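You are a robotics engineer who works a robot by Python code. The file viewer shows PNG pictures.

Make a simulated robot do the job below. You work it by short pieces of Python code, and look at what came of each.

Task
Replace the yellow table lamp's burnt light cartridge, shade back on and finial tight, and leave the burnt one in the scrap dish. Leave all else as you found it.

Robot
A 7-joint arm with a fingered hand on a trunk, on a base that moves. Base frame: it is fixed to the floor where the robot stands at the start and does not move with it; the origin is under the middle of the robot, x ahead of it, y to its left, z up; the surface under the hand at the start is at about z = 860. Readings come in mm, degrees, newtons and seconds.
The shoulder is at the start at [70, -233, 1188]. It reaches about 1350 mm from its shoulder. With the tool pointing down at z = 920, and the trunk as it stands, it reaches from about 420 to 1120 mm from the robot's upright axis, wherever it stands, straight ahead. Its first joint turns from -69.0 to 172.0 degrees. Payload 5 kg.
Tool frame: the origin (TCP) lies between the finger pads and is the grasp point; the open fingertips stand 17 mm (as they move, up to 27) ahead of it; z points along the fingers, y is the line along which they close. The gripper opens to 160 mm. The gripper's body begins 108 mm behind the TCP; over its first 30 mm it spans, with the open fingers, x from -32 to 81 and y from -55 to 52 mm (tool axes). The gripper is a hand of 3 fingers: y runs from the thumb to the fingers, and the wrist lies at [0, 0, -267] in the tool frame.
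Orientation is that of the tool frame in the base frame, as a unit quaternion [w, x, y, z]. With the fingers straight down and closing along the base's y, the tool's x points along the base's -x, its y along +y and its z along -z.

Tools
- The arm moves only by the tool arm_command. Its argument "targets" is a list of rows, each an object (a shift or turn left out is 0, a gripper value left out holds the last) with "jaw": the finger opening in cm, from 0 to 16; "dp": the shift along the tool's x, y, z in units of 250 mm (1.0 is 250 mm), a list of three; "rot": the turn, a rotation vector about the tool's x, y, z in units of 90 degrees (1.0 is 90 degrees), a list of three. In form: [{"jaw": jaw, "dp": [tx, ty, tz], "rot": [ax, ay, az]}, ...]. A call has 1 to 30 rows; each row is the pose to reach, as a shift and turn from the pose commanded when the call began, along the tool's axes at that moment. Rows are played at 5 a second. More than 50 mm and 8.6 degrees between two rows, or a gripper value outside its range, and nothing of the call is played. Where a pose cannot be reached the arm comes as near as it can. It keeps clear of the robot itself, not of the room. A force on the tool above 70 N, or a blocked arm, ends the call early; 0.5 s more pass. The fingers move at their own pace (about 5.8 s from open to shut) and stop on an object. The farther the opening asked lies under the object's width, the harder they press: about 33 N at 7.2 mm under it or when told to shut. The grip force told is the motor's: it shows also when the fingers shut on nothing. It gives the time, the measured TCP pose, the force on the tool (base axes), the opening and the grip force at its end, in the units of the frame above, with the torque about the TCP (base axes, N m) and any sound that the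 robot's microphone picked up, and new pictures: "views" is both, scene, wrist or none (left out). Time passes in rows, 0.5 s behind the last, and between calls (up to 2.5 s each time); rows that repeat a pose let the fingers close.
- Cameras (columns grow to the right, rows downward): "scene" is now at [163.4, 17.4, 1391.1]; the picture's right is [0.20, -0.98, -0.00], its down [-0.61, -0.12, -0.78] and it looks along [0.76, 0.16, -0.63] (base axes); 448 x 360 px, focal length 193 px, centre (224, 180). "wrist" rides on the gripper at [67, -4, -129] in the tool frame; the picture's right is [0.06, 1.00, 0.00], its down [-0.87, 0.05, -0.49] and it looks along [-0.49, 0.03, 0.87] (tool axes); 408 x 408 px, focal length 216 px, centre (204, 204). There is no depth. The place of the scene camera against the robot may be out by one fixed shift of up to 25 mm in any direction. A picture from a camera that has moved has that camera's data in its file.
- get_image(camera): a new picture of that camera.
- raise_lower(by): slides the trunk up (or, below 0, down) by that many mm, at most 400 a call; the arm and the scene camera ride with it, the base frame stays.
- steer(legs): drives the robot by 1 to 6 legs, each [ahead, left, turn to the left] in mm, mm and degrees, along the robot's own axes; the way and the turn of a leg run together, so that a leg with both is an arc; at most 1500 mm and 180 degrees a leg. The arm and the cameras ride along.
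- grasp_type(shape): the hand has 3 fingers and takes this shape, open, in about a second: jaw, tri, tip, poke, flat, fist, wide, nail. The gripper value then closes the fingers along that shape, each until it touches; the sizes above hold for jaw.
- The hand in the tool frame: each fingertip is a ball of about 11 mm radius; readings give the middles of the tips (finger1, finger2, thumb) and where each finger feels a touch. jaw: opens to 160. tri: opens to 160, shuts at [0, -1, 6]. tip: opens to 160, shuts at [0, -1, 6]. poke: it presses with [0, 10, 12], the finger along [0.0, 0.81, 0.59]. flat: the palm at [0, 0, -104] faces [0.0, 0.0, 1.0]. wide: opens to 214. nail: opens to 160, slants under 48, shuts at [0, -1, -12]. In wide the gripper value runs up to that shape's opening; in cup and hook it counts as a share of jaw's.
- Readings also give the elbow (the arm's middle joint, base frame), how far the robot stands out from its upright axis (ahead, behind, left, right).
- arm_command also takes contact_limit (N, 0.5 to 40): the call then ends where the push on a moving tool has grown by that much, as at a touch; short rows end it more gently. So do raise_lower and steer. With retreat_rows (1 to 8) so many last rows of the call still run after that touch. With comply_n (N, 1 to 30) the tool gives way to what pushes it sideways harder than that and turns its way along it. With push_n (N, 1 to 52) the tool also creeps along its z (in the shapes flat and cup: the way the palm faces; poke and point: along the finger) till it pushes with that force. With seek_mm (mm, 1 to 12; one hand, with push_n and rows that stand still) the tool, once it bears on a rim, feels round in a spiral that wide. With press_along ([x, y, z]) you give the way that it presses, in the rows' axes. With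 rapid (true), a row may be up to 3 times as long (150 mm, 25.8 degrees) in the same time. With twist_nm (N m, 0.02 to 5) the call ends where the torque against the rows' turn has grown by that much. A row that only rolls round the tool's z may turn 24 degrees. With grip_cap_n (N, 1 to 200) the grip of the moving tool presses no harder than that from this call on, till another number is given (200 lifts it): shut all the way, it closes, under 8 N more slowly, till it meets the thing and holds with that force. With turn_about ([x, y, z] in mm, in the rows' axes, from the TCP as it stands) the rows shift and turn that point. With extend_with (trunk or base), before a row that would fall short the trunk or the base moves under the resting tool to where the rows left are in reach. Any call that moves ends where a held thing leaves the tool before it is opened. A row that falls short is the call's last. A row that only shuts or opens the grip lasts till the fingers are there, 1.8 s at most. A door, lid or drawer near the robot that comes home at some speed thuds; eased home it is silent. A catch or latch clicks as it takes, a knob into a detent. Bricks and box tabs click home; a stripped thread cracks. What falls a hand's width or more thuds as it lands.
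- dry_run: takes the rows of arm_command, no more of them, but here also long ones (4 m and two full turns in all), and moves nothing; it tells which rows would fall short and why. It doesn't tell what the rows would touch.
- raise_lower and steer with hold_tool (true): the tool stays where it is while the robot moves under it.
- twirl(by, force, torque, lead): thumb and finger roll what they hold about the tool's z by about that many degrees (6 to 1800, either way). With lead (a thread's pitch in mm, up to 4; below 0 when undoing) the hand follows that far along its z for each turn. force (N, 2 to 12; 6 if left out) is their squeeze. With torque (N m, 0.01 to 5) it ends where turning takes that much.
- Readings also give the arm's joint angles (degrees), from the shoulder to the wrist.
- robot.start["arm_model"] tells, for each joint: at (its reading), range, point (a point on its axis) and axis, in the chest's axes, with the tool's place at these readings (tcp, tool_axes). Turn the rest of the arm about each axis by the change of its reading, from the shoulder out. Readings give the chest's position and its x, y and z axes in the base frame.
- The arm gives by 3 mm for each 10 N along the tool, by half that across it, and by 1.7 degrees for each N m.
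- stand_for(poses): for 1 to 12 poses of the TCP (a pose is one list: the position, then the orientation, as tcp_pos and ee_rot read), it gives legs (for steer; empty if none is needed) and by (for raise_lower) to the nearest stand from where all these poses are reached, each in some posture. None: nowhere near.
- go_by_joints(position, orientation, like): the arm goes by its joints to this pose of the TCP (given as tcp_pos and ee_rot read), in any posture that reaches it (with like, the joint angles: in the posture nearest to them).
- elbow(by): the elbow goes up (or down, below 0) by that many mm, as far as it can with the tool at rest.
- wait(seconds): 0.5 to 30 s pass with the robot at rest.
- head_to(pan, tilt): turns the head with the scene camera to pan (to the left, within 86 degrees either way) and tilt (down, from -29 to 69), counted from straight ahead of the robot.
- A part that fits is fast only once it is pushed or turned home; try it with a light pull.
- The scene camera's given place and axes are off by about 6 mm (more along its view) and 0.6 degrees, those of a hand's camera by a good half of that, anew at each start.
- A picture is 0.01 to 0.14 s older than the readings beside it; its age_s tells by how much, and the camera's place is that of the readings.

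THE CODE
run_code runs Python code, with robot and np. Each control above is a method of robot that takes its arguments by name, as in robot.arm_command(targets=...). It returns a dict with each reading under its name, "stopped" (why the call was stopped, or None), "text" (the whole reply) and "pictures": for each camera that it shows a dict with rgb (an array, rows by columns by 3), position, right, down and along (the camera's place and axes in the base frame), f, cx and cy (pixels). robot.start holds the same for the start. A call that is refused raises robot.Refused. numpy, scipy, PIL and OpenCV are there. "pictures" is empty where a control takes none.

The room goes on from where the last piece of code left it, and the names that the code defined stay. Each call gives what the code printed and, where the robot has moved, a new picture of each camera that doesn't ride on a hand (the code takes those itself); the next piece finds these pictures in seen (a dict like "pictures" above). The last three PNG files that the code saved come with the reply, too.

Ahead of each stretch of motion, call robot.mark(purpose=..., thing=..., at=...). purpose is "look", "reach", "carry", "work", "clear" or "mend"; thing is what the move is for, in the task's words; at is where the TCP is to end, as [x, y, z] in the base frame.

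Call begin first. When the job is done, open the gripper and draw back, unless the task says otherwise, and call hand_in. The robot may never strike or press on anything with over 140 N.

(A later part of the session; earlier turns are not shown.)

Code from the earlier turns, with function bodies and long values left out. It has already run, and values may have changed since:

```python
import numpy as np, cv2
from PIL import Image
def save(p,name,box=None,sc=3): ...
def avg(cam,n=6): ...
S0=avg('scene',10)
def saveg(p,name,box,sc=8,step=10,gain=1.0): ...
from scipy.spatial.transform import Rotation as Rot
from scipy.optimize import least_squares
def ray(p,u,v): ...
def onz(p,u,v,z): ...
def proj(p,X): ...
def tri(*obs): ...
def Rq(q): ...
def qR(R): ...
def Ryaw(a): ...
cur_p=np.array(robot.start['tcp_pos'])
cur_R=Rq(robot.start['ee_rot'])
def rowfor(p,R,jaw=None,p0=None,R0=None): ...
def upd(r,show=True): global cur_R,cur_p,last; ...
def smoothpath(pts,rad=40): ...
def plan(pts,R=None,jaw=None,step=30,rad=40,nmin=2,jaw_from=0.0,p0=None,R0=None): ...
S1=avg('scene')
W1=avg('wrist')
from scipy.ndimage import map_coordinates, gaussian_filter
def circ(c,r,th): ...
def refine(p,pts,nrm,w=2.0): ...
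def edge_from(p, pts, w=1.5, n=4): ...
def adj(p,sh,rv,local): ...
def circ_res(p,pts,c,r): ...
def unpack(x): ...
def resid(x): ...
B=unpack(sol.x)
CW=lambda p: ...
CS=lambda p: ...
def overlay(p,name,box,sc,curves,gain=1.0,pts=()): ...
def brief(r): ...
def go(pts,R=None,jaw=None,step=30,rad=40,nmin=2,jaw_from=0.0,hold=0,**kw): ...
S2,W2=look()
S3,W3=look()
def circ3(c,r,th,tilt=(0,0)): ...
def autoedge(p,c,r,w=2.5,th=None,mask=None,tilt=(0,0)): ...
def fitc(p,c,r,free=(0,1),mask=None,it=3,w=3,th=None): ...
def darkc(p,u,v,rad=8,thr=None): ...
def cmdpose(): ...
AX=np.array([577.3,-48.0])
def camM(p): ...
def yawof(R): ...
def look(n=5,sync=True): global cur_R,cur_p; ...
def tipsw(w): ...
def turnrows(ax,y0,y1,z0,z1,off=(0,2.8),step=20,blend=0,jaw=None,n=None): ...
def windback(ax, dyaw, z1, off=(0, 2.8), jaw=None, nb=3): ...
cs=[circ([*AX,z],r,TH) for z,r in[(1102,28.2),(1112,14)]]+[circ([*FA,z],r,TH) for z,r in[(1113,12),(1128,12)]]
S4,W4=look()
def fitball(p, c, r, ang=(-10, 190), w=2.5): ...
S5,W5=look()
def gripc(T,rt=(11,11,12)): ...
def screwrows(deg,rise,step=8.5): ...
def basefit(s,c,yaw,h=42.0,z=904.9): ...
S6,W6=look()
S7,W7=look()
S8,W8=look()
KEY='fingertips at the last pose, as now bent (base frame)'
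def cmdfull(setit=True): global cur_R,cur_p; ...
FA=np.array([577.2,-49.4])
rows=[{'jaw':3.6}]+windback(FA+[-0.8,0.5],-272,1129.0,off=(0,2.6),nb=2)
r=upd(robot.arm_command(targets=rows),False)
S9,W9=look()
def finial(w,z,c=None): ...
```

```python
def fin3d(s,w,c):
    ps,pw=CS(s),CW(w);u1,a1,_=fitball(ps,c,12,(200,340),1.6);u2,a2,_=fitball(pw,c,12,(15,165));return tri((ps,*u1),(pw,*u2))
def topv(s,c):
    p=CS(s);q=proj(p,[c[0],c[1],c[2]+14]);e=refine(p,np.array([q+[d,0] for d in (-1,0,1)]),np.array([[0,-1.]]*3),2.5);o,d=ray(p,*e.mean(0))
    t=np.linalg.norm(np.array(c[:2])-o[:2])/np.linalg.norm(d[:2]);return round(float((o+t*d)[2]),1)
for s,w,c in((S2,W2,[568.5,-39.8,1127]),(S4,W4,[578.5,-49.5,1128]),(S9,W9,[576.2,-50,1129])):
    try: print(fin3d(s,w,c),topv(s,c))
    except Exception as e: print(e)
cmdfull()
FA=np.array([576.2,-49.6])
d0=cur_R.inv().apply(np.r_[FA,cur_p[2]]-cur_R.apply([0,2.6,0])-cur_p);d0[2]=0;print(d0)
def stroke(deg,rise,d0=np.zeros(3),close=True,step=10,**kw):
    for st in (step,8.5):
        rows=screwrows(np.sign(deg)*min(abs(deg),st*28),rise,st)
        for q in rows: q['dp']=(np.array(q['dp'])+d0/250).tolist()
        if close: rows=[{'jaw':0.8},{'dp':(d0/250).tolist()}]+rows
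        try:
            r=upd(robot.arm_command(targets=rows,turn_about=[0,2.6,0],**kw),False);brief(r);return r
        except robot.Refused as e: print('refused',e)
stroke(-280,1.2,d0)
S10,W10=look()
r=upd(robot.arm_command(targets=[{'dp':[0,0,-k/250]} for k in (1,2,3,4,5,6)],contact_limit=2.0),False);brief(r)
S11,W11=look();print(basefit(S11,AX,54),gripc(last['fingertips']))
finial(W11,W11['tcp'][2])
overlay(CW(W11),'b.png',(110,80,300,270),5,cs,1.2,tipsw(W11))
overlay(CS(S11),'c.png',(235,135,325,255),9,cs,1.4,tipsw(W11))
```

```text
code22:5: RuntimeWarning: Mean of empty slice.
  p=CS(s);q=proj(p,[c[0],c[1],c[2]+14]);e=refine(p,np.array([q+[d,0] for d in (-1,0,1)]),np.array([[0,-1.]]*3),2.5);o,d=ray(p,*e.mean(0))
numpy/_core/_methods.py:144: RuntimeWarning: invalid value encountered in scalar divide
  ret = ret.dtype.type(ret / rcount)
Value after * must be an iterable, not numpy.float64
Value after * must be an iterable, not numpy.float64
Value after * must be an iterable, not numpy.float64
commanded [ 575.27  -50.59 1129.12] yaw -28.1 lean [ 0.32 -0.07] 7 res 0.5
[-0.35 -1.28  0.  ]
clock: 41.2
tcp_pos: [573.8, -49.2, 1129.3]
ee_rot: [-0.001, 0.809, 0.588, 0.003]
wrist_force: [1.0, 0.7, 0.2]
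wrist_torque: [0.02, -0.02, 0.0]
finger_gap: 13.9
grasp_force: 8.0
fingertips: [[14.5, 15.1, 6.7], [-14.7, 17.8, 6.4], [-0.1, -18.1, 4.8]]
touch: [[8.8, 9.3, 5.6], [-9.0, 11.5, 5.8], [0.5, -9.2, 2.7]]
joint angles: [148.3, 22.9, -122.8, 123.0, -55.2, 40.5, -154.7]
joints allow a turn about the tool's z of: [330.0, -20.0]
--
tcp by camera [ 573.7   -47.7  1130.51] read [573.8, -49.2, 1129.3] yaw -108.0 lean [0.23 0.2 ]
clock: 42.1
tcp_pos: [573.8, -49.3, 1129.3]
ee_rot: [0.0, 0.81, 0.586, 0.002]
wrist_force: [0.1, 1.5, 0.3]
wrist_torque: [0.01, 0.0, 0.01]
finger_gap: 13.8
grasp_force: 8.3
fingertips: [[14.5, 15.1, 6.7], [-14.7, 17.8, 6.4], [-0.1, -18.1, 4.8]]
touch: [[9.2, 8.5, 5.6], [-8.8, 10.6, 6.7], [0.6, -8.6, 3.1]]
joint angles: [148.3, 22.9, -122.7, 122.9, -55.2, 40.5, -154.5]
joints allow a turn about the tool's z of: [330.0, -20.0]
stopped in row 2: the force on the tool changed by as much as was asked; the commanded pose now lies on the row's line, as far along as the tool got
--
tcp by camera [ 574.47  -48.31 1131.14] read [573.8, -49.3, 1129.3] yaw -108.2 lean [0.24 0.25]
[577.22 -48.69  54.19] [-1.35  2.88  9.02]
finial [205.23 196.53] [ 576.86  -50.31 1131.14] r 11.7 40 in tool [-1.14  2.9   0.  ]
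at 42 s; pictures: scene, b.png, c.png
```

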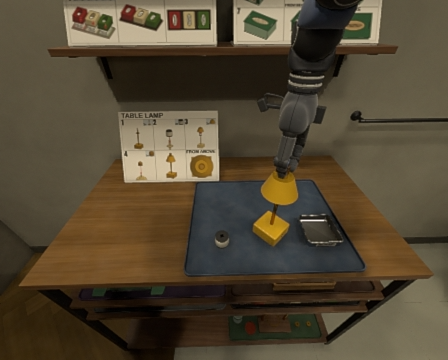

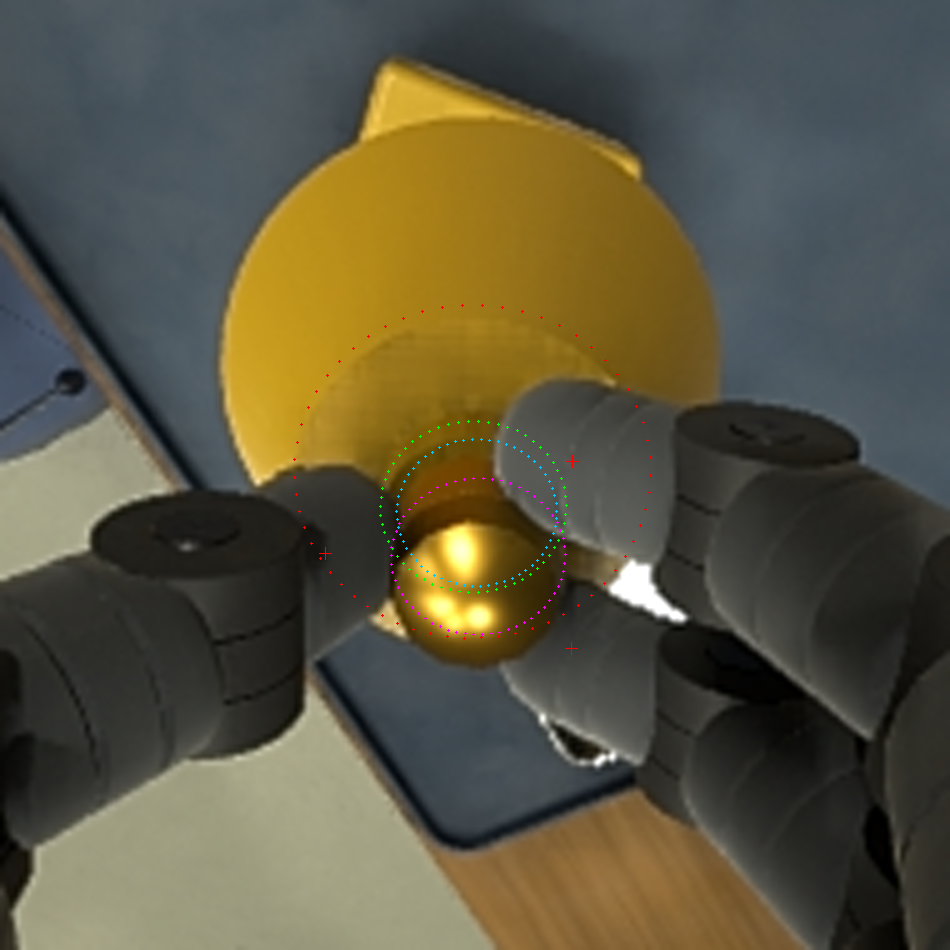

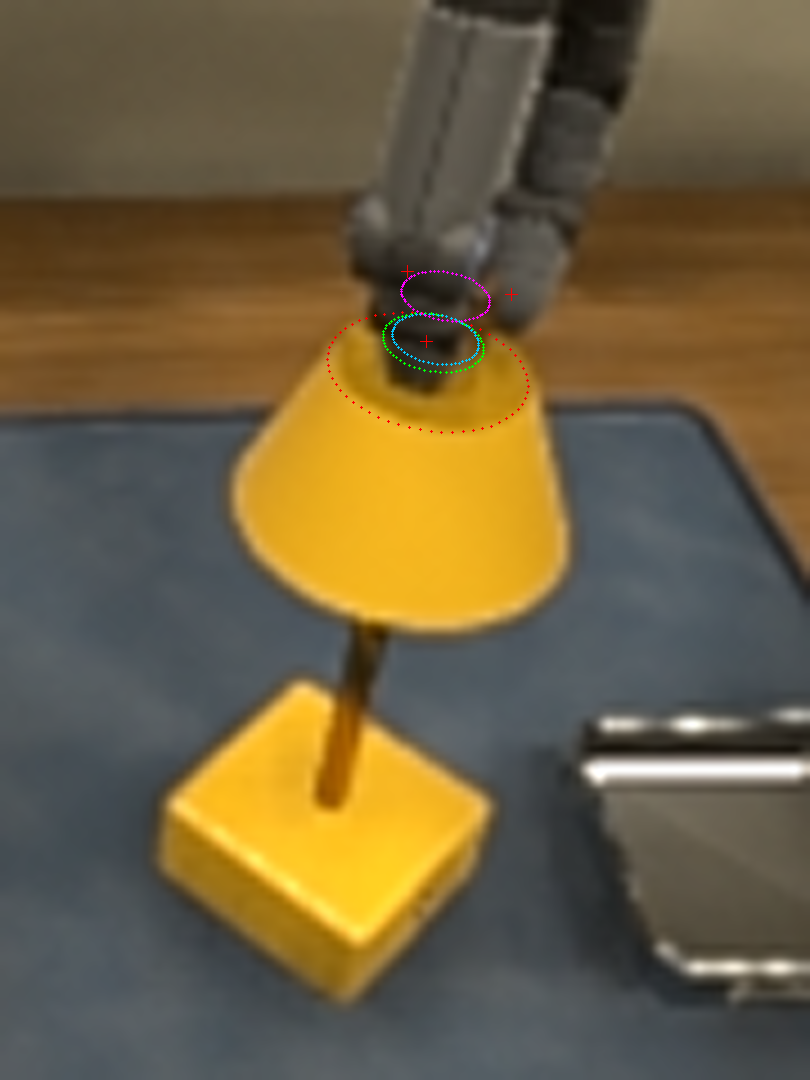

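```python
cmdfull()
FA=np.array([576.3,-49.8])
robot.mark(purpose='work',thing='finial',at=[575,-52,1131])
rows=[{'jaw':3.6}]+windback(FA,-280,1130.5,off=(0,2.6),nb=2)
r=upd(robot.arm_command(targets=rows),False);brief(r)
S12,W12=look()
X=finial(W12,1131);print(basefit(S12,AX,54))
bot=fitc(CW(W12),[*AX,1047.4],50.3,(0,1,2),lambda q:(q[:,1]<152)|((q[:,0]<200)&(q[:,1]<168)))[0];print(bot)
overlay(CW(W12),'a.png',(140,130,270,240),8,cs,1.2,tipsw(W12))
def side(*ps,box,sc,name,gain=1.3):
    Image.fromarray(np.hstack([cv2.resize(np.clip(p['rgb'][box[1]:box[3],box[0]:box[2]]*gain,0,255).astype(np.uint8),None,fx=sc,fy=sc,interpolation=cv2.INTER_CUBIC) for p in ps])).save(name)
side(S2,S4,S9,S12,box=(270,155,298,190),sc=12,name='b.png')
```

```text
commanded [ 573.61  -49.07 1130.64] yaw -108.1 lean [ 0.35 -0.05] 7 res 0.3
clock: 46.8
tcp_pos: [575.2, -52.7, 1129.5]
ee_rot: [0.001, 0.243, 0.97, -0.002]
wrist_force: [0.7, -0.3, 0.4]
wrist_torque: [0.0, 0.01, -0.02]
finger_gap: 35.6
grasp_force: 0.0
fingertips: [[15.3, 28.6, 6.3], [-15.3, 28.0, 5.9], [-0.1, -30.2, 5.1]]
joint angles: [138.5, 27.0, -109.9, 122.2, -69.9, 37.6, 122.4]
joints allow a turn about the tool's z of: [50.0, -300.0]
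--
tcp by camera [ 574.32  -52.81 1129.45] read [575.2, -52.7, 1129.5] yaw -28.1 lean [ 0.09 -0.1 ]
finial [206.09 196.57] [ 576.21  -49.95 1131.  ] r 11.7 40 in tool [-0.33  3.42 -1.55]
[578.11 -48.18  54.54]
[ 576.75  -49.56 1047.35   50.3 ]
at 47 s; pictures: scene, a.png, b.png
```

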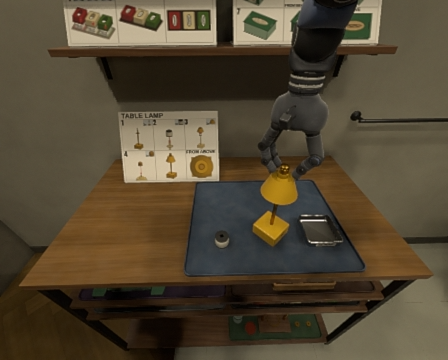

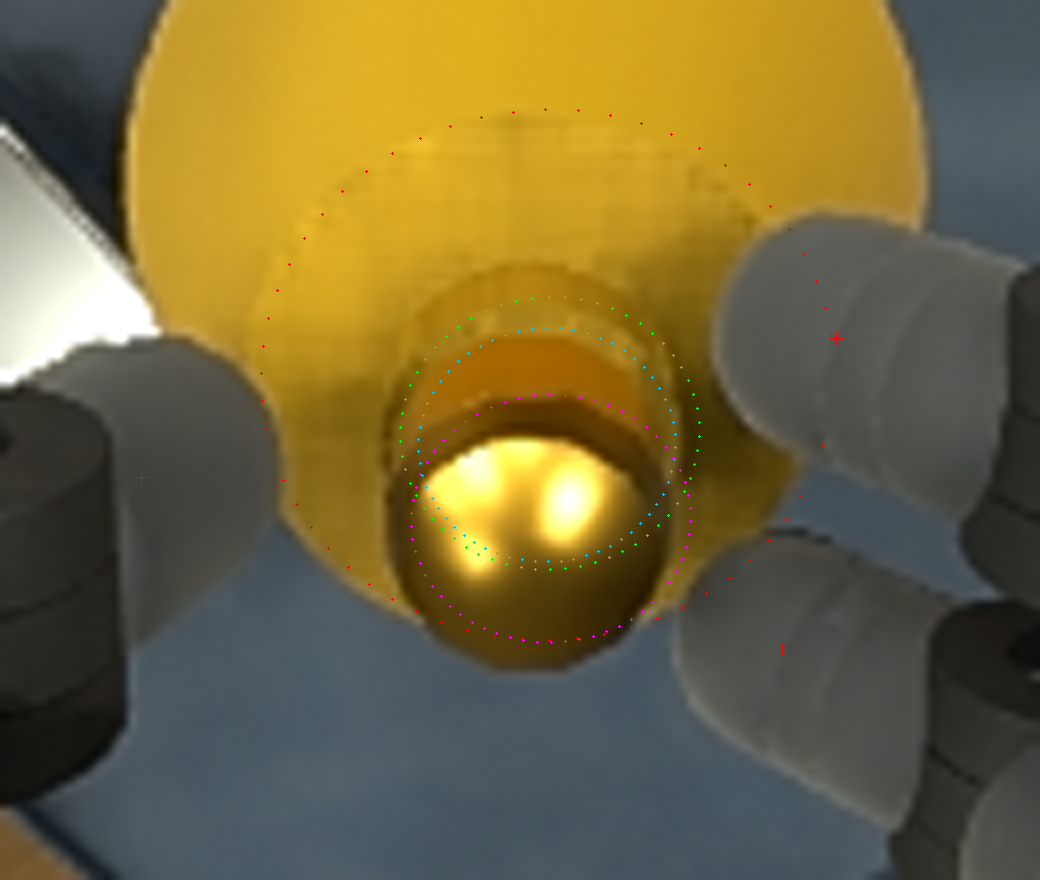

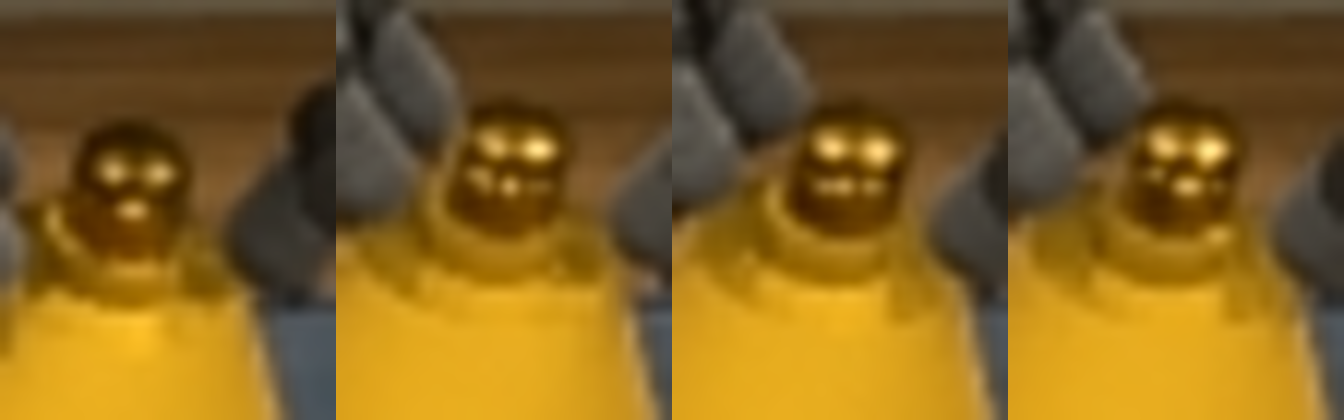

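```python
cmdfull()
robot.mark(purpose='work',thing='finial',at=[575,-52,1134])
rows=[{'jaw':0.8},{},{}]+[{'dp':[0,0,-k/250]} for k in (1,2,3,4,4,4)]
r=upd(robot.arm_command(targets=rows,contact_limit=5),False);brief(r)
S13,W13=look();print(basefit(S13,AX,54),gripc(last['fingertips']))
finial(W13,W13['tcp'][2]);print(fitc(CW(W13),[*AX,1047.4],50.3,(0,1,2),lambda q:(q[:,1]<152)|((q[:,0]<200)&(q[:,1]<168)))[0])
side(W12,W13,box=(150,130,260,230),sc=6,name='a.png')
side(S12,S13,box=(245,150,310,255),sc=9,name='b.png')
```

```text
commanded [ 575.03  -51.9  1130.43] yaw -28.1 lean [ 0.29 -0.12] 7 res 0.3
clock: 49.2
tcp_pos: [574.5, -52.3, 1130.4]
ee_rot: [0.001, 0.242, 0.97, 0.0]
wrist_force: [-1.7, -0.1, -0.3]
wrist_torque: [-0.01, 0.01, 0.03]
finger_gap: 11.7
grasp_force: 8.0
fingertips: [[14.8, 16.6, 6.0], [-14.2, 17.2, 6.4], [-0.5, -17.8, 4.9]]
touch: [[7.7, 11.1, 4.2], [-9.9, 11.1, 7.4], [0.8, -8.6, 3.5]]
joint angles: [138.5, 27.0, -109.8, 122.2, -70.0, 37.7, 122.2]
joints allow a turn about the tool's z of: [50.0, -300.0]
stopped in row 6: the force on the tool changed by as much as was asked; the commanded pose now lies on the row's line, as far along as the tool got
--
tcp by camera [ 575.1   -52.73 1130.27] read [574.5, -52.3, 1130.4] yaw -27.9 lean [ 0.1  -0.13]
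[578.36 -48.35  54.33] [0.02 3.17 8.97]
finial [206.76 195.13] [ 576.92  -49.31 1130.27] r 11.9 40 in tool [-0.01  3.87 -0.  ]
[ 577.3   -48.95 1047.57   50.3 ]
at 49 s; pictures: scene, a.png, b.png
```

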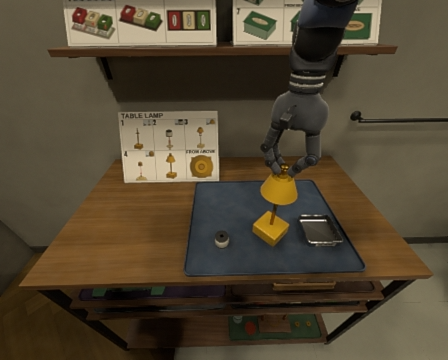

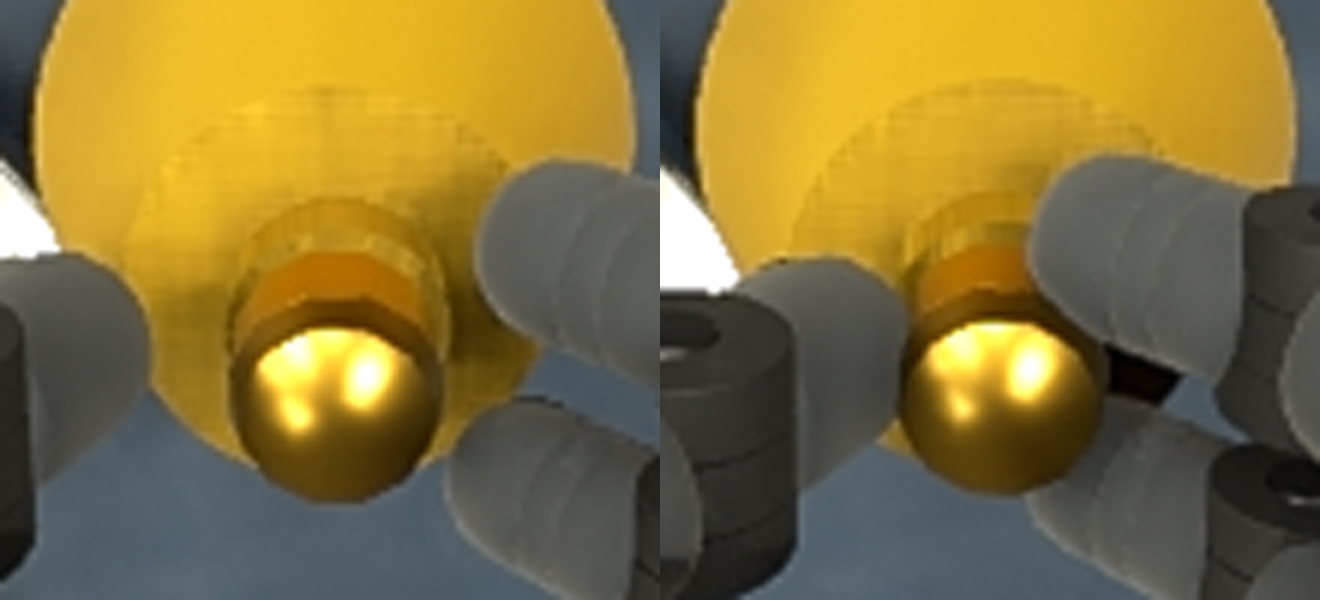

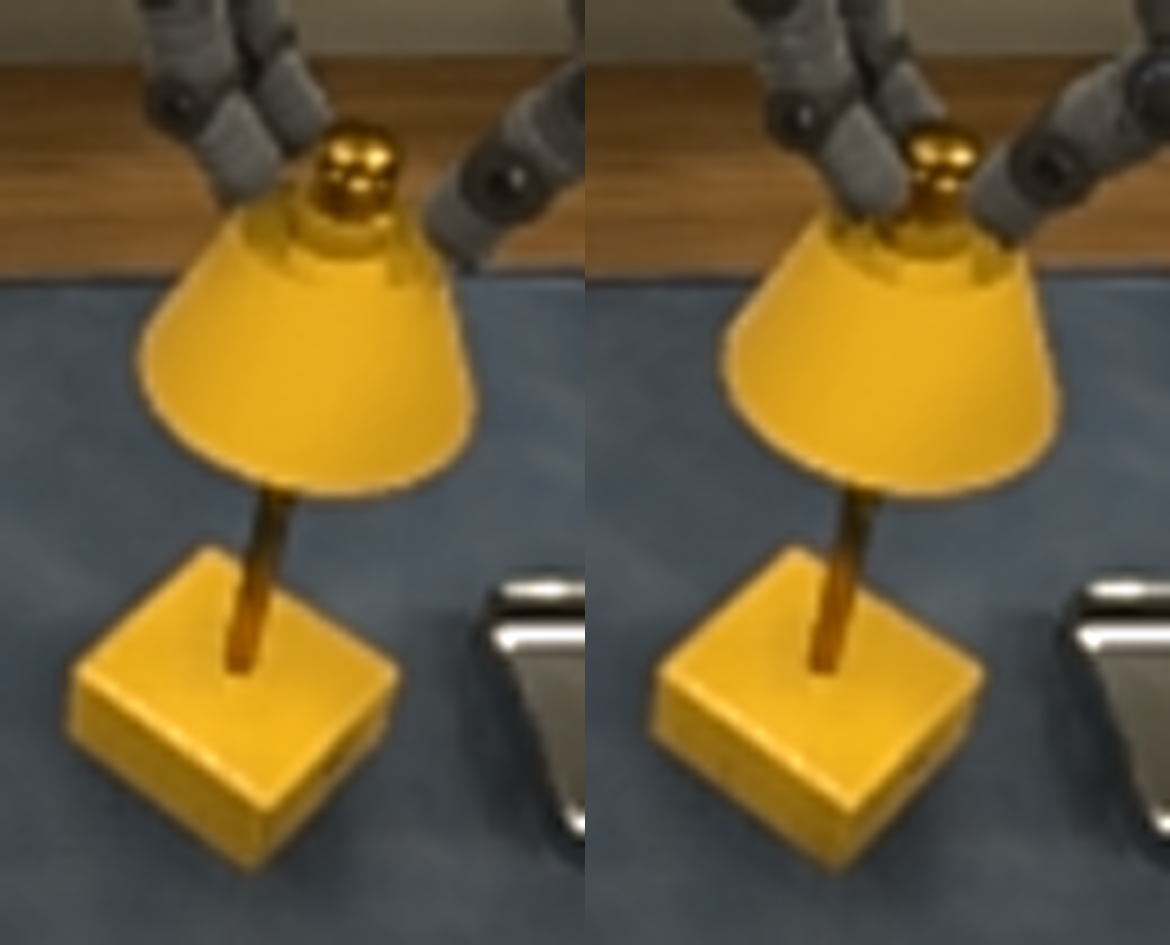

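```python
cmdfull()
robot.mark(purpose='work',thing='finial',at=[574,-49,1132])
stroke(-280,0.8,close=False,step=12)
S14,W14=look()
r=upd(robot.arm_command(targets=[{'dp':[0,0,-k/250]} for k in (1,2,3,4,5,6)],contact_limit=3.5),False);brief(r)
S15,W15=look();print(basefit(S15,AX,54),gripc(last['fingertips']))
MB=lambda q:(q[:,1]<150)|((q[:,0]<200)&(q[:,1]<168))
for w in (W2,W3,W4,W5,W6,W7,W8,W9,W10,W11,W12,W13,W14,W15):
    b=fitc(CW(w),[*(AX if w is not W2 else [568.3,-39.8]),1047.4],50.3,(0,1,2),MB)[0]
    p=CW(w);uv,a,n=fitball(p,[*b[:2],1129],12,(15,165));o,d=ray(p,*uv);t=((b[:2]-o[:2])@d[:2])/(d[:2]@d[:2]);X=o+t*d
    print(b[:3],'ball over rim %.1f'%(X[2]-b[2]),'by size %.1f'%((o+d*11.8/np.sin(a))[2]-b[2]))
side(W11,W15,box=(150,130,260,230),sc=6,name='a.png')
```

```text
commanded [ 575.37  -51.52 1129.99] yaw -28.2 lean [0.32 0.  ] 7 res 0.3
clock: 54.5
tcp_pos: [573.6, -48.7, 1131.5]
ee_rot: [-0.001, 0.808, 0.59, 0.001]
wrist_force: [-0.2, 3.6, 0.4]
wrist_torque: [0.02, 0.02, 0.0]
finger_gap: 12.2
grasp_force: 8.2
fingertips: [[14.8, 16.6, 6.0], [-14.8, 17.2, 6.5], [-0.5, -17.8, 4.9]]
touch: [[8.4, 11.4, 5.2], [-10.4, 11.4, 5.8], [0.1, -8.0, 4.1]]
joint angles: [148.3, 23.0, -122.6, 123.0, -55.3, 40.6, -155.0]
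joints allow a turn about the tool's z of: [330.0, -20.0]
--
tcp by camera [ 572.81  -49.08 1131.84] read [573.6, -48.7, 1131.5] yaw -107.8 lean [0.11 0.2 ]
clock: 55.8
tcp_pos: [573.7, -48.5, 1131.1]
ee_rot: [0.0, 0.809, 0.588, 0.002]
wrist_force: [-0.3, 2.8, -2.2]
wrist_torque: [0.0, -0.01, 0.01]
finger_gap: 12.1
grasp_force: 8.2
fingertips: [[14.8, 16.6, 6.0], [-15.6, 17.0, 6.9], [-0.5, -17.8, 4.9]]
touch: [[8.9, 11.3, 5.7], [-9.8, 11.1, 6.0], [0.1, -8.0, 4.1]]
joint angles: [148.2, 22.9, -122.6, 122.9, -55.4, 40.6, -154.8]
joints allow a turn about the tool's z of: [330.0, -20.0]
stopped in row 4: the force on the tool changed by as much as was asked; the commanded pose now lies on the row's line, as far along as the tool got
--
tcp by camera [ 574.14  -50.26 1131.16] read [573.7, -48.5, 1131.1] yaw -108.1 lean [0.05 0.11]
[577.55 -48.3   54.92] [-0.58  3.44  9.24]
[ 568.11  -39.86 1048.14] ball over rim 80.8 by size 81.7
[ 577.22  -48.02 1046.75] ball over rim 82.6 by size 80.7
[ 577.64  -48.36 1048.12] ball over rim 83.5 by size 79.6
[ 577.21  -48.19 1047.37] ball over rim 83.3 by size 83.2
[ 576.72  -50.14 1046.94] ball over rim 82.6 by size 79.7
[ 578.2   -49.13 1047.59] ball over rim 84.9 by size 81.7
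[ 578.09  -49.07 1047.77] ball over rim 84.7 by size 81.9
[ 576.46  -48.72 1047.76] ball over rim 83.2 by size 80.6
[ 576.44  -48.79 1047.26] ball over rim 85.2 by size 81.8
[ 577.15  -49.31 1047.88] ball over rim 85.3 by size 81.7
[ 576.75  -49.56 1047.35] ball over rim 83.0 by size 83.0
[ 577.3   -48.95 1047.57] ball over rim 82.3 by size 83.6
[ 576.47  -50.14 1047.66] ball over rim 84.5 by size 86.1
[ 577.38  -51.44 1046.64] ball over rim 84.6 by size 84.3
at 56 s; pictures: scene, a.png
```

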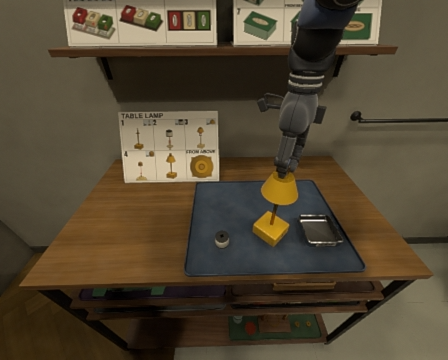

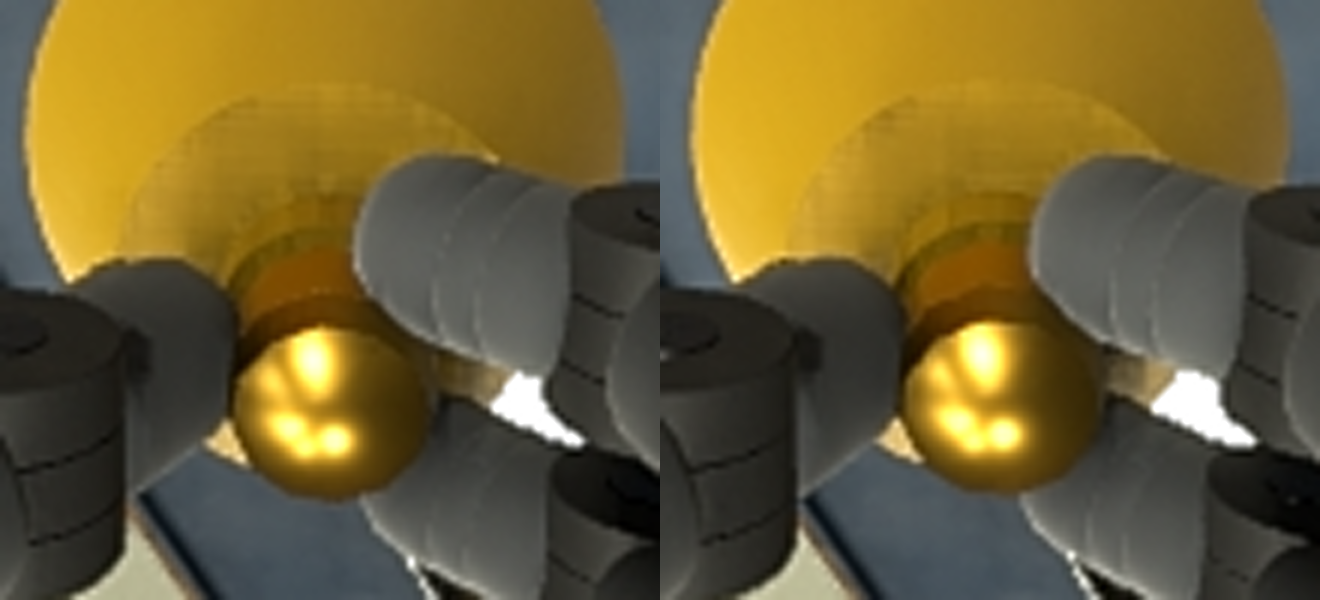

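```python
OFF=(-0.4,3.1)
cmdfull()
FA=np.array([576.4,-49.3])
robot.mark(purpose='work',thing='finial',at=[575,-52,1131])
rows=[{'jaw':3.6}]+windback(FA,-285,1131.0,off=OFF,nb=2)
r=upd(robot.arm_command(targets=rows),False);brief(r)
S16,W16=look()
X=finial(W16,1132);print(basefit(S16,AX,54))
def reg(a,b,box,init=(0,0),mask=None):
    A=a['rgb'].mean(2);Bm=b['rgb'].mean(2);yy,xx=np.mgrid[box[1]:box[3]:0.5,box[0]:box[2]:0.5]
    if mask is not None: m=mask(xx+.5,yy+.5);yy=yy[m];xx=xx[m]
    ref=map_coordinates(A,[yy,xx],order=3).ravel()
    s=least_squares(lambda x:map_coordinates(Bm,[yy+x[1],xx+x[0]],order=3).ravel()*x[2]-ref,[init[0]+.01,init[1]+.01,1],diff_step=None,loss='soft_l1',f_scale=5);return s.x[:2]
for s,w,ini in((S1,W1,(0,0)),(S2,W2,(0,0)),(S4,W4,(3.2,-1.7)),(S9,W9,(3.5,-1.7)),(S12,W12,(3.5,-1.7)),(S16,W16,(3.5,-2))):
    bg=reg(S1,s,(190,150,225,185));d=reg(S1,s,(275,163,288,171),ini,lambda x,y:(x-281.2)**2+(y-169.6)**2<6**2)-bg
    p=CW(w);b=fitc(p,[*(AX if ini[0] else [568.3,-39.8]),1047.4],50.3,(0,1,2),MB)[0]
    p['position']=p['position']+[0,0,1047.4-b[2]]
    try:
        cc=onz(p,*darkc(w,*proj(p,B['cart'])),899.5);p['position']=p['position']+np.r_[[507.1,102.2]-cc[:2],0]
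    except Exception as e: print(e)
    uv,a,n=fitball(p,[*b[:2],1130],12,(15,165))
    print(bg,d,tri((CS(S1),281.2+d[0],169.9+d[1]),(p,*uv)))
side(S4,S9,S12,S16,box=(270,155,298,190),sc=12,name='b.png')
side(W12,W16,box=(150,130,260,230),sc=6,name='a.png')
```

```text
commanded [ 574.37  -48.74 1131.33] yaw -108.2 lean [ 0.29 -0.06] 7 res 0.6
clock: 60.6
tcp_pos: [574.2, -51.1, 1131.1]
ee_rot: [0.002, 0.285, 0.958, -0.002]
wrist_force: [0.3, -0.5, 0.6]
wrist_torque: [0.01, 0.02, 0.01]
finger_gap: 36.2
grasp_force: 0.0
fingertips: [[15.0, 28.2, 5.9], [-14.4, 28.3, 6.8], [0.0, -30.3, 5.8]]
joint angles: [138.5, 27.0, -109.6, 122.2, -70.2, 37.7, 127.6]
joints allow a turn about the tool's z of: [40.0, -310.0]
--
tcp by camera [ 574.28  -52.66 1130.41] read [574.2, -51.1, 1131.1] yaw -33.3 lean [ 0.12 -0.15]
finial [206.3  195.25] [ 575.61  -49.35 1132.  ] r 11.6 40 in tool [ 0.7   3.5  -1.59]
[577.72 -47.79  55.01]
[0. 0.] [ 0. -0.] (array([ 569.92,  -40.33, 1125.93]), [0.4, 0.4])
[0.02 0.07] [-0.08  0.07] (array([ 569.7 ,  -40.34, 1125.82]), [0.2, 0.2])
[-0.07 -0.01] [ 3.82 -2.01] (array([ 579.47,  -50.15, 1126.51]), [0.3, 0.3])
[0.04 0.1 ] [ 3.87 -1.95] (array([ 579.83,  -50.66, 1126.13]), [0.1, 0.1])
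[0.02 0.17] [ 3.66 -2.16] (array([ 578.98,  -49.74, 1127.23]), [0.1, 0.1])
[-0.02  0.07] [ 3.61 -2.34] (array([ 578.77,  -49.66, 1127.94]), [0.1, 0.1])
at 61 s; pictures: scene, b.png, a.png
```

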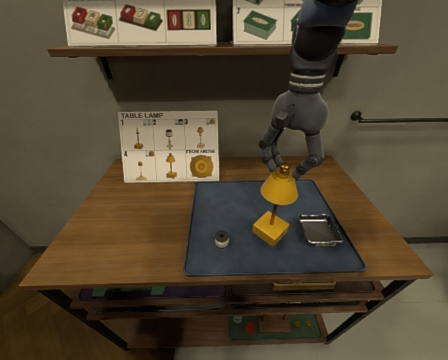

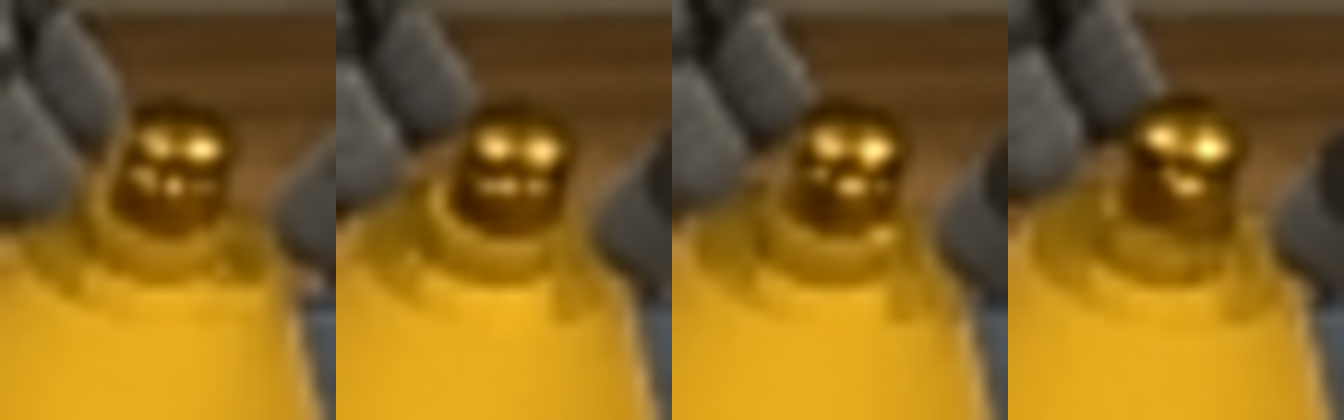

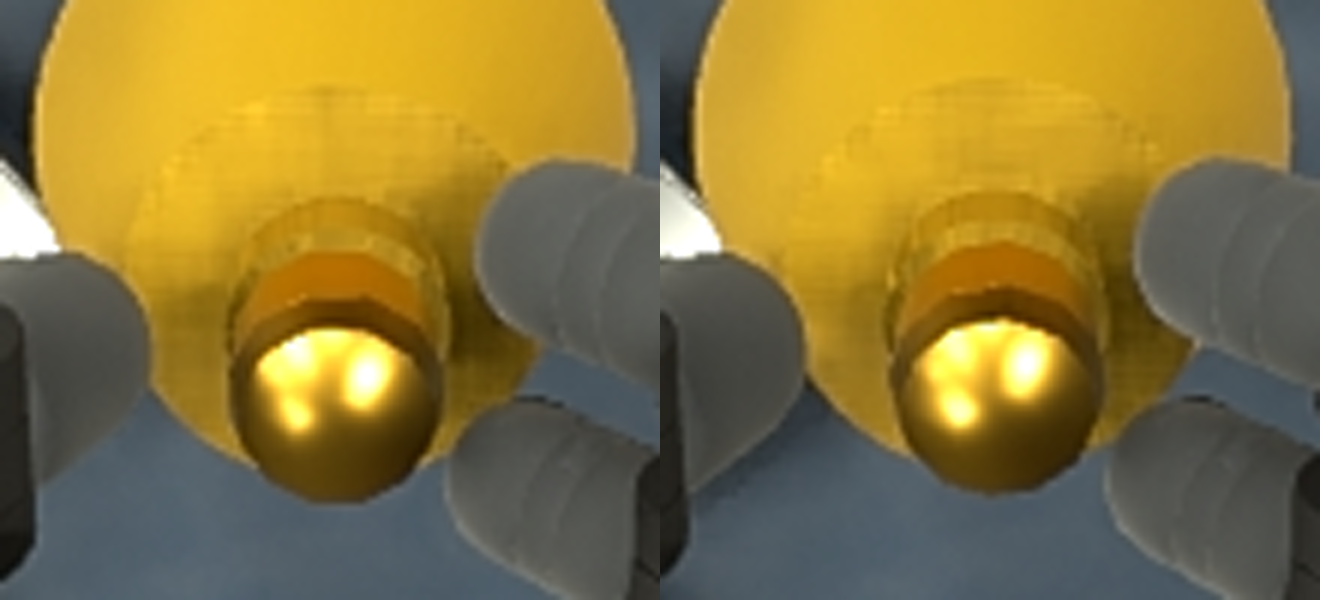

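```python
def stroke(deg,rise,d0=np.zeros(3),close=True,step=13,off=None,**kw):
    off=OFF if off is None else off
    rows=screwrows(deg,rise,step)
    for q in rows: q['dp']=(np.array(q['dp'])+d0/250).tolist()
    if close: rows=[{'jaw':0.8},{'dp':(d0/250).tolist()}]+rows
    r=upd(robot.arm_command(targets=rows,turn_about=[off[0],off[1],0],**kw),False);brief(r);return r
TOT=824;free=False
for i in range(2):
    robot.mark(purpose='work',thing='finial',at=[574,-48,1132])
    if i:
        cmdfull()
        r=upd(robot.arm_command(targets=[{'jaw':3.6}]+windback(FA,-285,1130.5,off=OFF,nb=2)),False);brief(r)
        s,w=look(3);finial(w,1131)
    stroke(-285,0.8);TOT+=285
    r=upd(robot.arm_command(targets=[{'dp':[0,0,-k/250]} for k in (1,2,3,4,5,6)],contact_limit=3.5),False);brief(r)
    S17,W17=look();bf=basefit(S17,AX,54);print(bf,gripc(last['fingertips']))
    if not r['stopped']: free=True;break
    if abs(bf[2]-55)>6: break
print(TOT,free)
side(W15,W17,box=(150,130,260,230),sc=6,name='a.png')
```

```text
clock: 66.5
tcp_pos: [573.1, -47.5, 1132.4]
ee_rot: [0.0, 0.809, 0.588, 0.002]
wrist_force: [1.4, 1.0, -1.1]
wrist_torque: [-0.02, 0.0, 0.0]
finger_gap: 14.1
grasp_force: 8.0
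fingertips: [[15.1, 17.1, 6.1], [-14.7, 17.0, 7.1], [0.4, -18.3, 3.6]]
touch: [[8.3, 10.2, 6.1], [-10.8, 9.5, 7.2], [0.8, -9.1, 2.7]]
joint angles: [148.6, 22.7, -122.8, 122.9, -55.1, 40.8, -154.8]
joints allow a turn about the tool's z of: [330.0, -20.0]
--
clock: 67.8
tcp_pos: [572.9, -48.0, 1132.6]
ee_rot: [0.0, 0.81, 0.587, 0.001]
wrist_force: [1.2, 1.6, -1.0]
wrist_torque: [-0.01, -0.03, -0.01]
finger_gap: 13.7
grasp_force: 8.0
fingertips: [[15.1, 17.1, 6.1], [-14.7, 17.0, 7.1], [0.4, -18.3, 3.6]]
touch: [[7.6, 11.9, 6.1], [-10.2, 9.8, 6.5], [0.1, -8.8, 3.4]]
joint angles: [148.6, 22.8, -122.8, 122.9, -55.2, 40.8, -154.6]
joints allow a turn about the tool's z of: [330.0, -20.0]
stopped in row 4: the force on the tool changed by as much as was asked; the commanded pose now lies on the row's line, as far along as the tool got
--
tcp by camera [ 573.71  -48.6  1132.09] read [572.9, -48.0, 1132.6] yaw -108.1 lean [0.17 0.14]
[577.51 -48.63  55.73] [0.25 3.11 9.41]
commanded [ 572.88  -48.48 1132.67] yaw -108.1 lean [ 0.23 -0.15] 7 res 0.5
clock: 72.6
tcp_pos: [574.8, -51.7, 1130.8]
ee_rot: [0.002, 0.287, 0.958, 0.0]
wrist_force: [0.2, -0.3, 0.7]
wrist_torque: [-0.02, 0.02, 0.02]
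finger_gap: 36.8
grasp_force: 0.0
fingertips: [[15.4, 29.3, 5.9], [-15.3, 28.5, 6.3], [-0.3, -30.3, 3.7]]
joint angles: [138.1, 27.1, -109.3, 122.1, -70.5, 37.5, 127.4]
joints allow a turn about the tool's z of: [40.0, -310.0]
--
tcp by camera [ 575.53  -53.93 1130.84] read [574.8, -51.7, 1130.8] yaw -33.3 lean [ 0.24 -0.16]
finial [205.96 194.76] [ 577.07  -50.99 1131.  ] r 11.7 40 in tool [ 0.32  3.3  -0.16]
clock: 78.4
tcp_pos: [572.9, -47.7, 1132.0]
ee_rot: [0.001, 0.809, 0.587, 0.002]
wrist_force: [-0.4, -0.5, 0.4]
wrist_torque: [0.02, 0.01, -0.01]
finger_gap: 17.4
grasp_force: 5.4
fingertips: [[15.3, 17.8, 5.5], [-14.6, 18.1, 5.6], [-0.3, -19.5, 4.4]]
touch: [[8.7, 12.0, 5.9], [-9.6, 11.7, 6.0], [0.7, -8.8, 3.4]]
joint angles: [148.8, 22.5, -123.2, 122.9, -54.7, 40.8, -154.5]
joints allow a turn about the tool's z of: [330.0, -20.0]
--
clock: 79.6
tcp_pos: [572.6, -47.4, 1131.3]
ee_rot: [0.001, 0.809, 0.587, 0.002]
wrist_force: [-0.7, -2.4, -0.6]
wrist_torque: [-0.04, -0.02, 0.0]
finger_gap: 15.5
grasp_force: 7.1
fingertips: [[15.3, 17.8, 5.5], [-14.6, 18.1, 5.6], [-0.3, -19.4, 4.6]]
touch: [[7.1, 13.2, 6.3], [-10.4, 11.9, 6.2], [-0.1, -9.0, 5.1]]
joint angles: [148.8, 22.4, -123.1, 122.8, -54.8, 40.9, -154.5]
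joints allow a turn about the tool's z of: [330.0, -20.0]
stopped in row 3: the force on the tool changed by as much as was asked; the commanded pose now lies on the row's line, as far along as the tool got
--
tcp by camera [ 573.58  -47.62 1133.53] read [572.6, -47.4, 1131.3] yaw -108.1 lean [0.22 0.  ]
[576.74 -49.02  54.94] [ 0.2   2.85 10.25]
1394 False
at 80 s; pictures: scene, a.png
```

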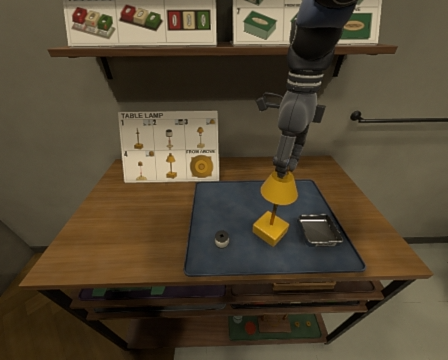

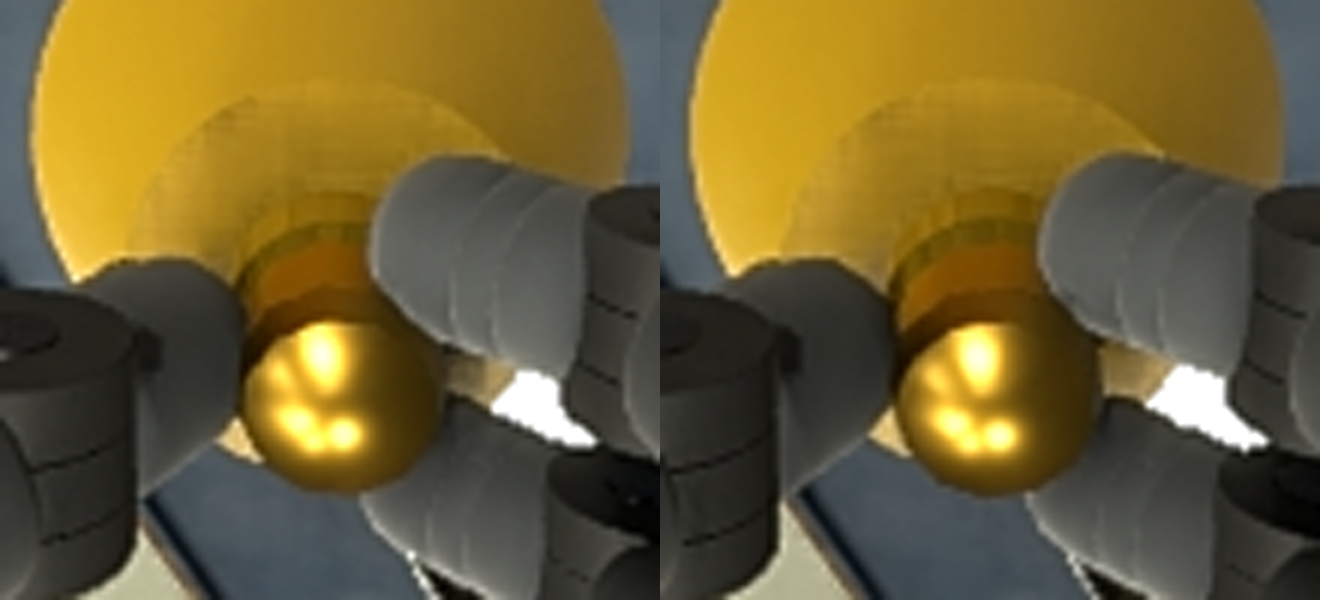

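```python
def height(s,w,ini=(3.5,-2.4)):
    bg=reg(S1,s,(190,150,225,185));d=reg(S1,s,(275,163,288,171),ini,lambda x,y:(x-281.2)**2+(y-169.6)**2<6**2)-bg
    p=CW(w);b=fitc(p,[*AX,1047.4],50.3,(0,1,2),MB)[0]
    p['position']=p['position']+[0,0,1047.4-b[2]]
    cc=onz(p,*darkc(w,*proj(p,B['cart'])),899.5);p['position']=p['position']+np.r_[[507.1,102.2]-cc[:2],0]
    uv,a,n=fitball(p,[*b[:2],1130],12,(15,165))
    print(d,tri((CS(S1),281.2+d[0],169.9+d[1]),(p,*uv)),'shade',b[:2]+[507.1,102.2]-cc[:2])
height(s,w)
robot.mark(purpose='work',thing='finial',at=[575,-52,1131])
cmdfull()
FA=np.array([576.2,-49.7])
r=upd(robot.arm_command(targets=[{'jaw':3.6}]+windback(FA,-285,1131,off=OFF,nb=2)),False);brief(r)
S18,W18=look();finial(W18,1132);height(S18,W18)
side(S12,S16,s,S18,box=(270,155,298,190),sc=12,name='b.png')
side(W16,W18,box=(150,130,260,230),sc=6,name='a.png')
```

```text
[ 3.55 -2.47] (array([ 577.75,  -49.31, 1129.02]), [0.1, 0.1]) shade [576.53 -48.55]
commanded [ 573.79  -47.91 1131.63] yaw -108.1 lean [ 0.24 -0.11] 7 res 0.2
clock: 84.4
tcp_pos: [573.4, -51.3, 1132.3]
ee_rot: [0.001, 0.287, 0.958, -0.001]
wrist_force: [-0.6, 0.8, 0.4]
wrist_torque: [0.01, -0.01, -0.01]
finger_gap: 36.0
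grasp_force: 0.1
fingertips: [[14.6, 29.2, 6.3], [-14.9, 28.2, 6.6], [-0.2, -30.2, 5.2]]
joint angles: [138.7, 27.0, -109.8, 122.2, -69.9, 37.9, 127.6]
joints allow a turn about the tool's z of: [40.0, -310.0]
--
tcp by camera [ 573.83  -52.57 1132.43] read [573.4, -51.3, 1132.3] yaw -33.4 lean [ 0.27 -0.1 ]
finial [206.37 195.77] [ 576.47  -49.92 1132.  ] r 11.7 40 in tool [-0.75  3.66  0.44]
[ 3.77 -2.94] (array([ 577.  ,  -49.2 , 1130.96]), [0.1, 0.1]) shade [576.37 -48.52]
at 84 s; pictures: scene, b.png, a.png
```

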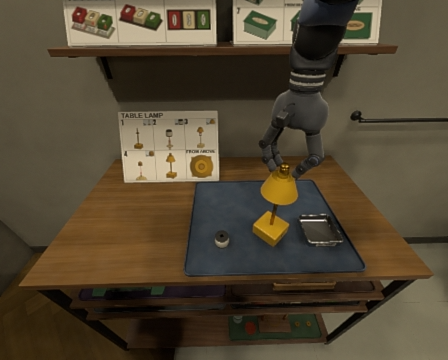

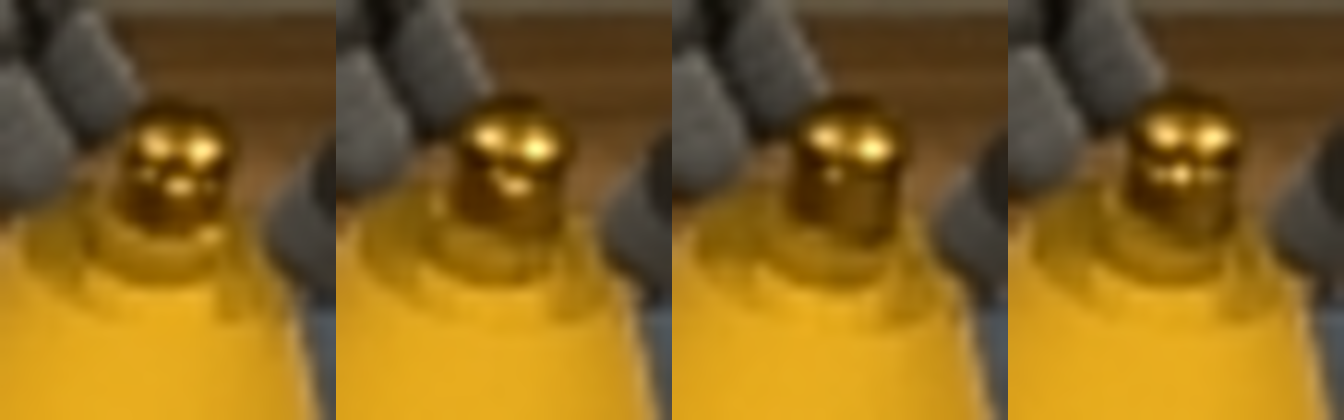

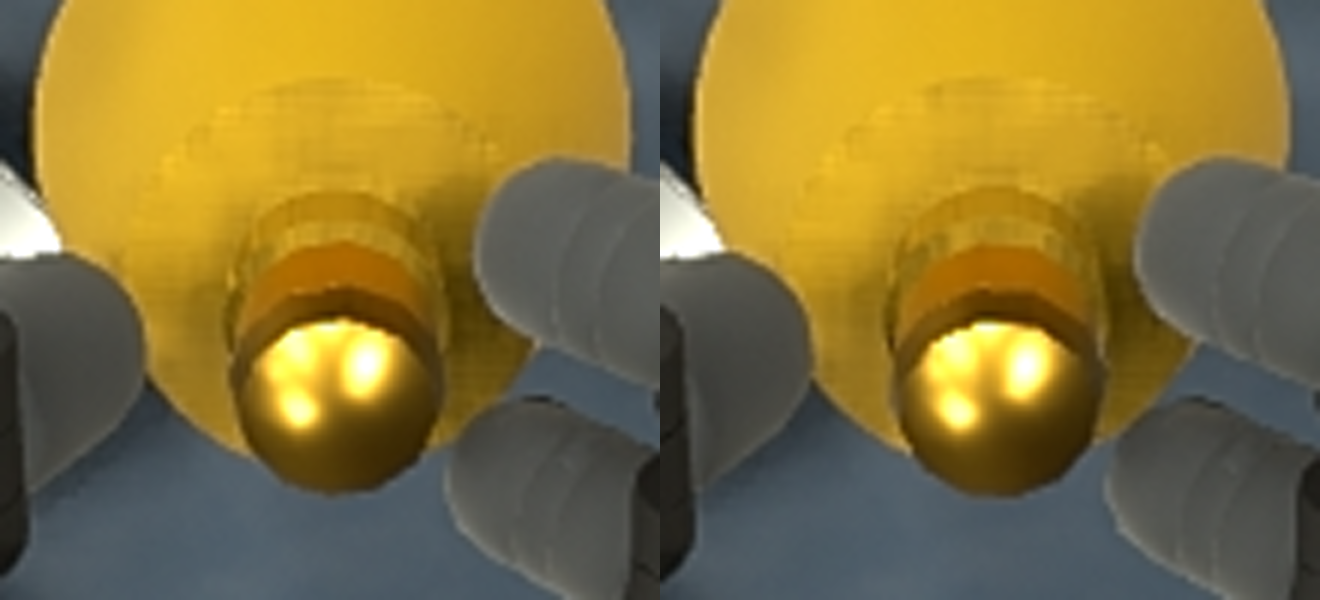

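```python
zf=1131.3
for i in range(3):
    robot.mark(purpose='work',thing='finial',at=[574,-48,zf+1])
    if i:
        cmdfull();zf+=1
        r=upd(robot.arm_command(targets=[{'jaw':3.6}]+windback(FA,-285,zf,off=OFF,nb=2)),False)
        s,w=look(3);finial(w,zf);height(s,w,(3.6,-3))
    stroke(-285,1.2);TOT+=285
    r=upd(robot.arm_command(targets=[{'dp':[0,0,-k/250]} for k in (1,2,3,4,6,8)],contact_limit=3.5),False);brief(r)
    S19,W19=look();bf=basefit(S19,AX,54);print(bf,gripc(last['fingertips']))
    if not r['stopped']: free=True;break
    if abs(bf[2]-55)>6: break
print(TOT,free)
side(W17,W19,box=(150,130,260,230),sc=6,name='a.png')
side(S17,S19,box=(245,150,310,255),sc=9,name='b.png')
```

```text
clock: 90.1
tcp_pos: [574.0, -48.0, 1131.4]
ee_rot: [0.001, 0.809, 0.588, 0.0]
wrist_force: [-0.6, 2.2, 0.8]
wrist_torque: [0.04, 0.0, -0.01]
finger_gap: 14.7
grasp_force: 7.4
fingertips: [[15.1, 17.7, 5.8], [-14.5, 18.3, 6.2], [0.3, -18.7, 4.3]]
touch: [[10.4, 10.2, 5.0], [-7.7, 12.1, 5.9], [-0.6, -8.4, 3.6]]
joint angles: [149.0, 22.4, -123.4, 122.8, -54.6, 41.1, -154.8]
joints allow a turn about the tool's z of: [330.0, -20.0]
--
clock: 91.8
tcp_pos: [572.7, -48.1, 1140.0]
ee_rot: [0.002, 0.811, 0.586, -0.001]
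wrist_force: [1.7, 0.6, -1.4]
wrist_torque: [0.0, -0.02, 0.02]
finger_gap: 15.4
grasp_force: 7.8
fingertips: [[15.1, 17.7, 5.8], [-14.5, 18.3, 6.2], [0.3, -18.7, 4.3]]
touch: [[10.9, 10.5, 5.7], [-8.0, 13.0, 6.0], [-1.2, -7.7, 2.8]]
joint angles: [149.6, 22.4, -123.1, 122.5, -55.0, 41.9, -154.7]
joints allow a turn about the tool's z of: [330.0, -20.0]
--
tcp by camera [ 572.79  -47.89 1140.63] read [572.7, -48.1, 1140.0] yaw -108.4 lean [ 0.14 -0.07]
[577.25 -48.4   54.65] [0.   3.22 9.92]
1679 True
at 92 s; pictures: scene, a.png, b.png
```

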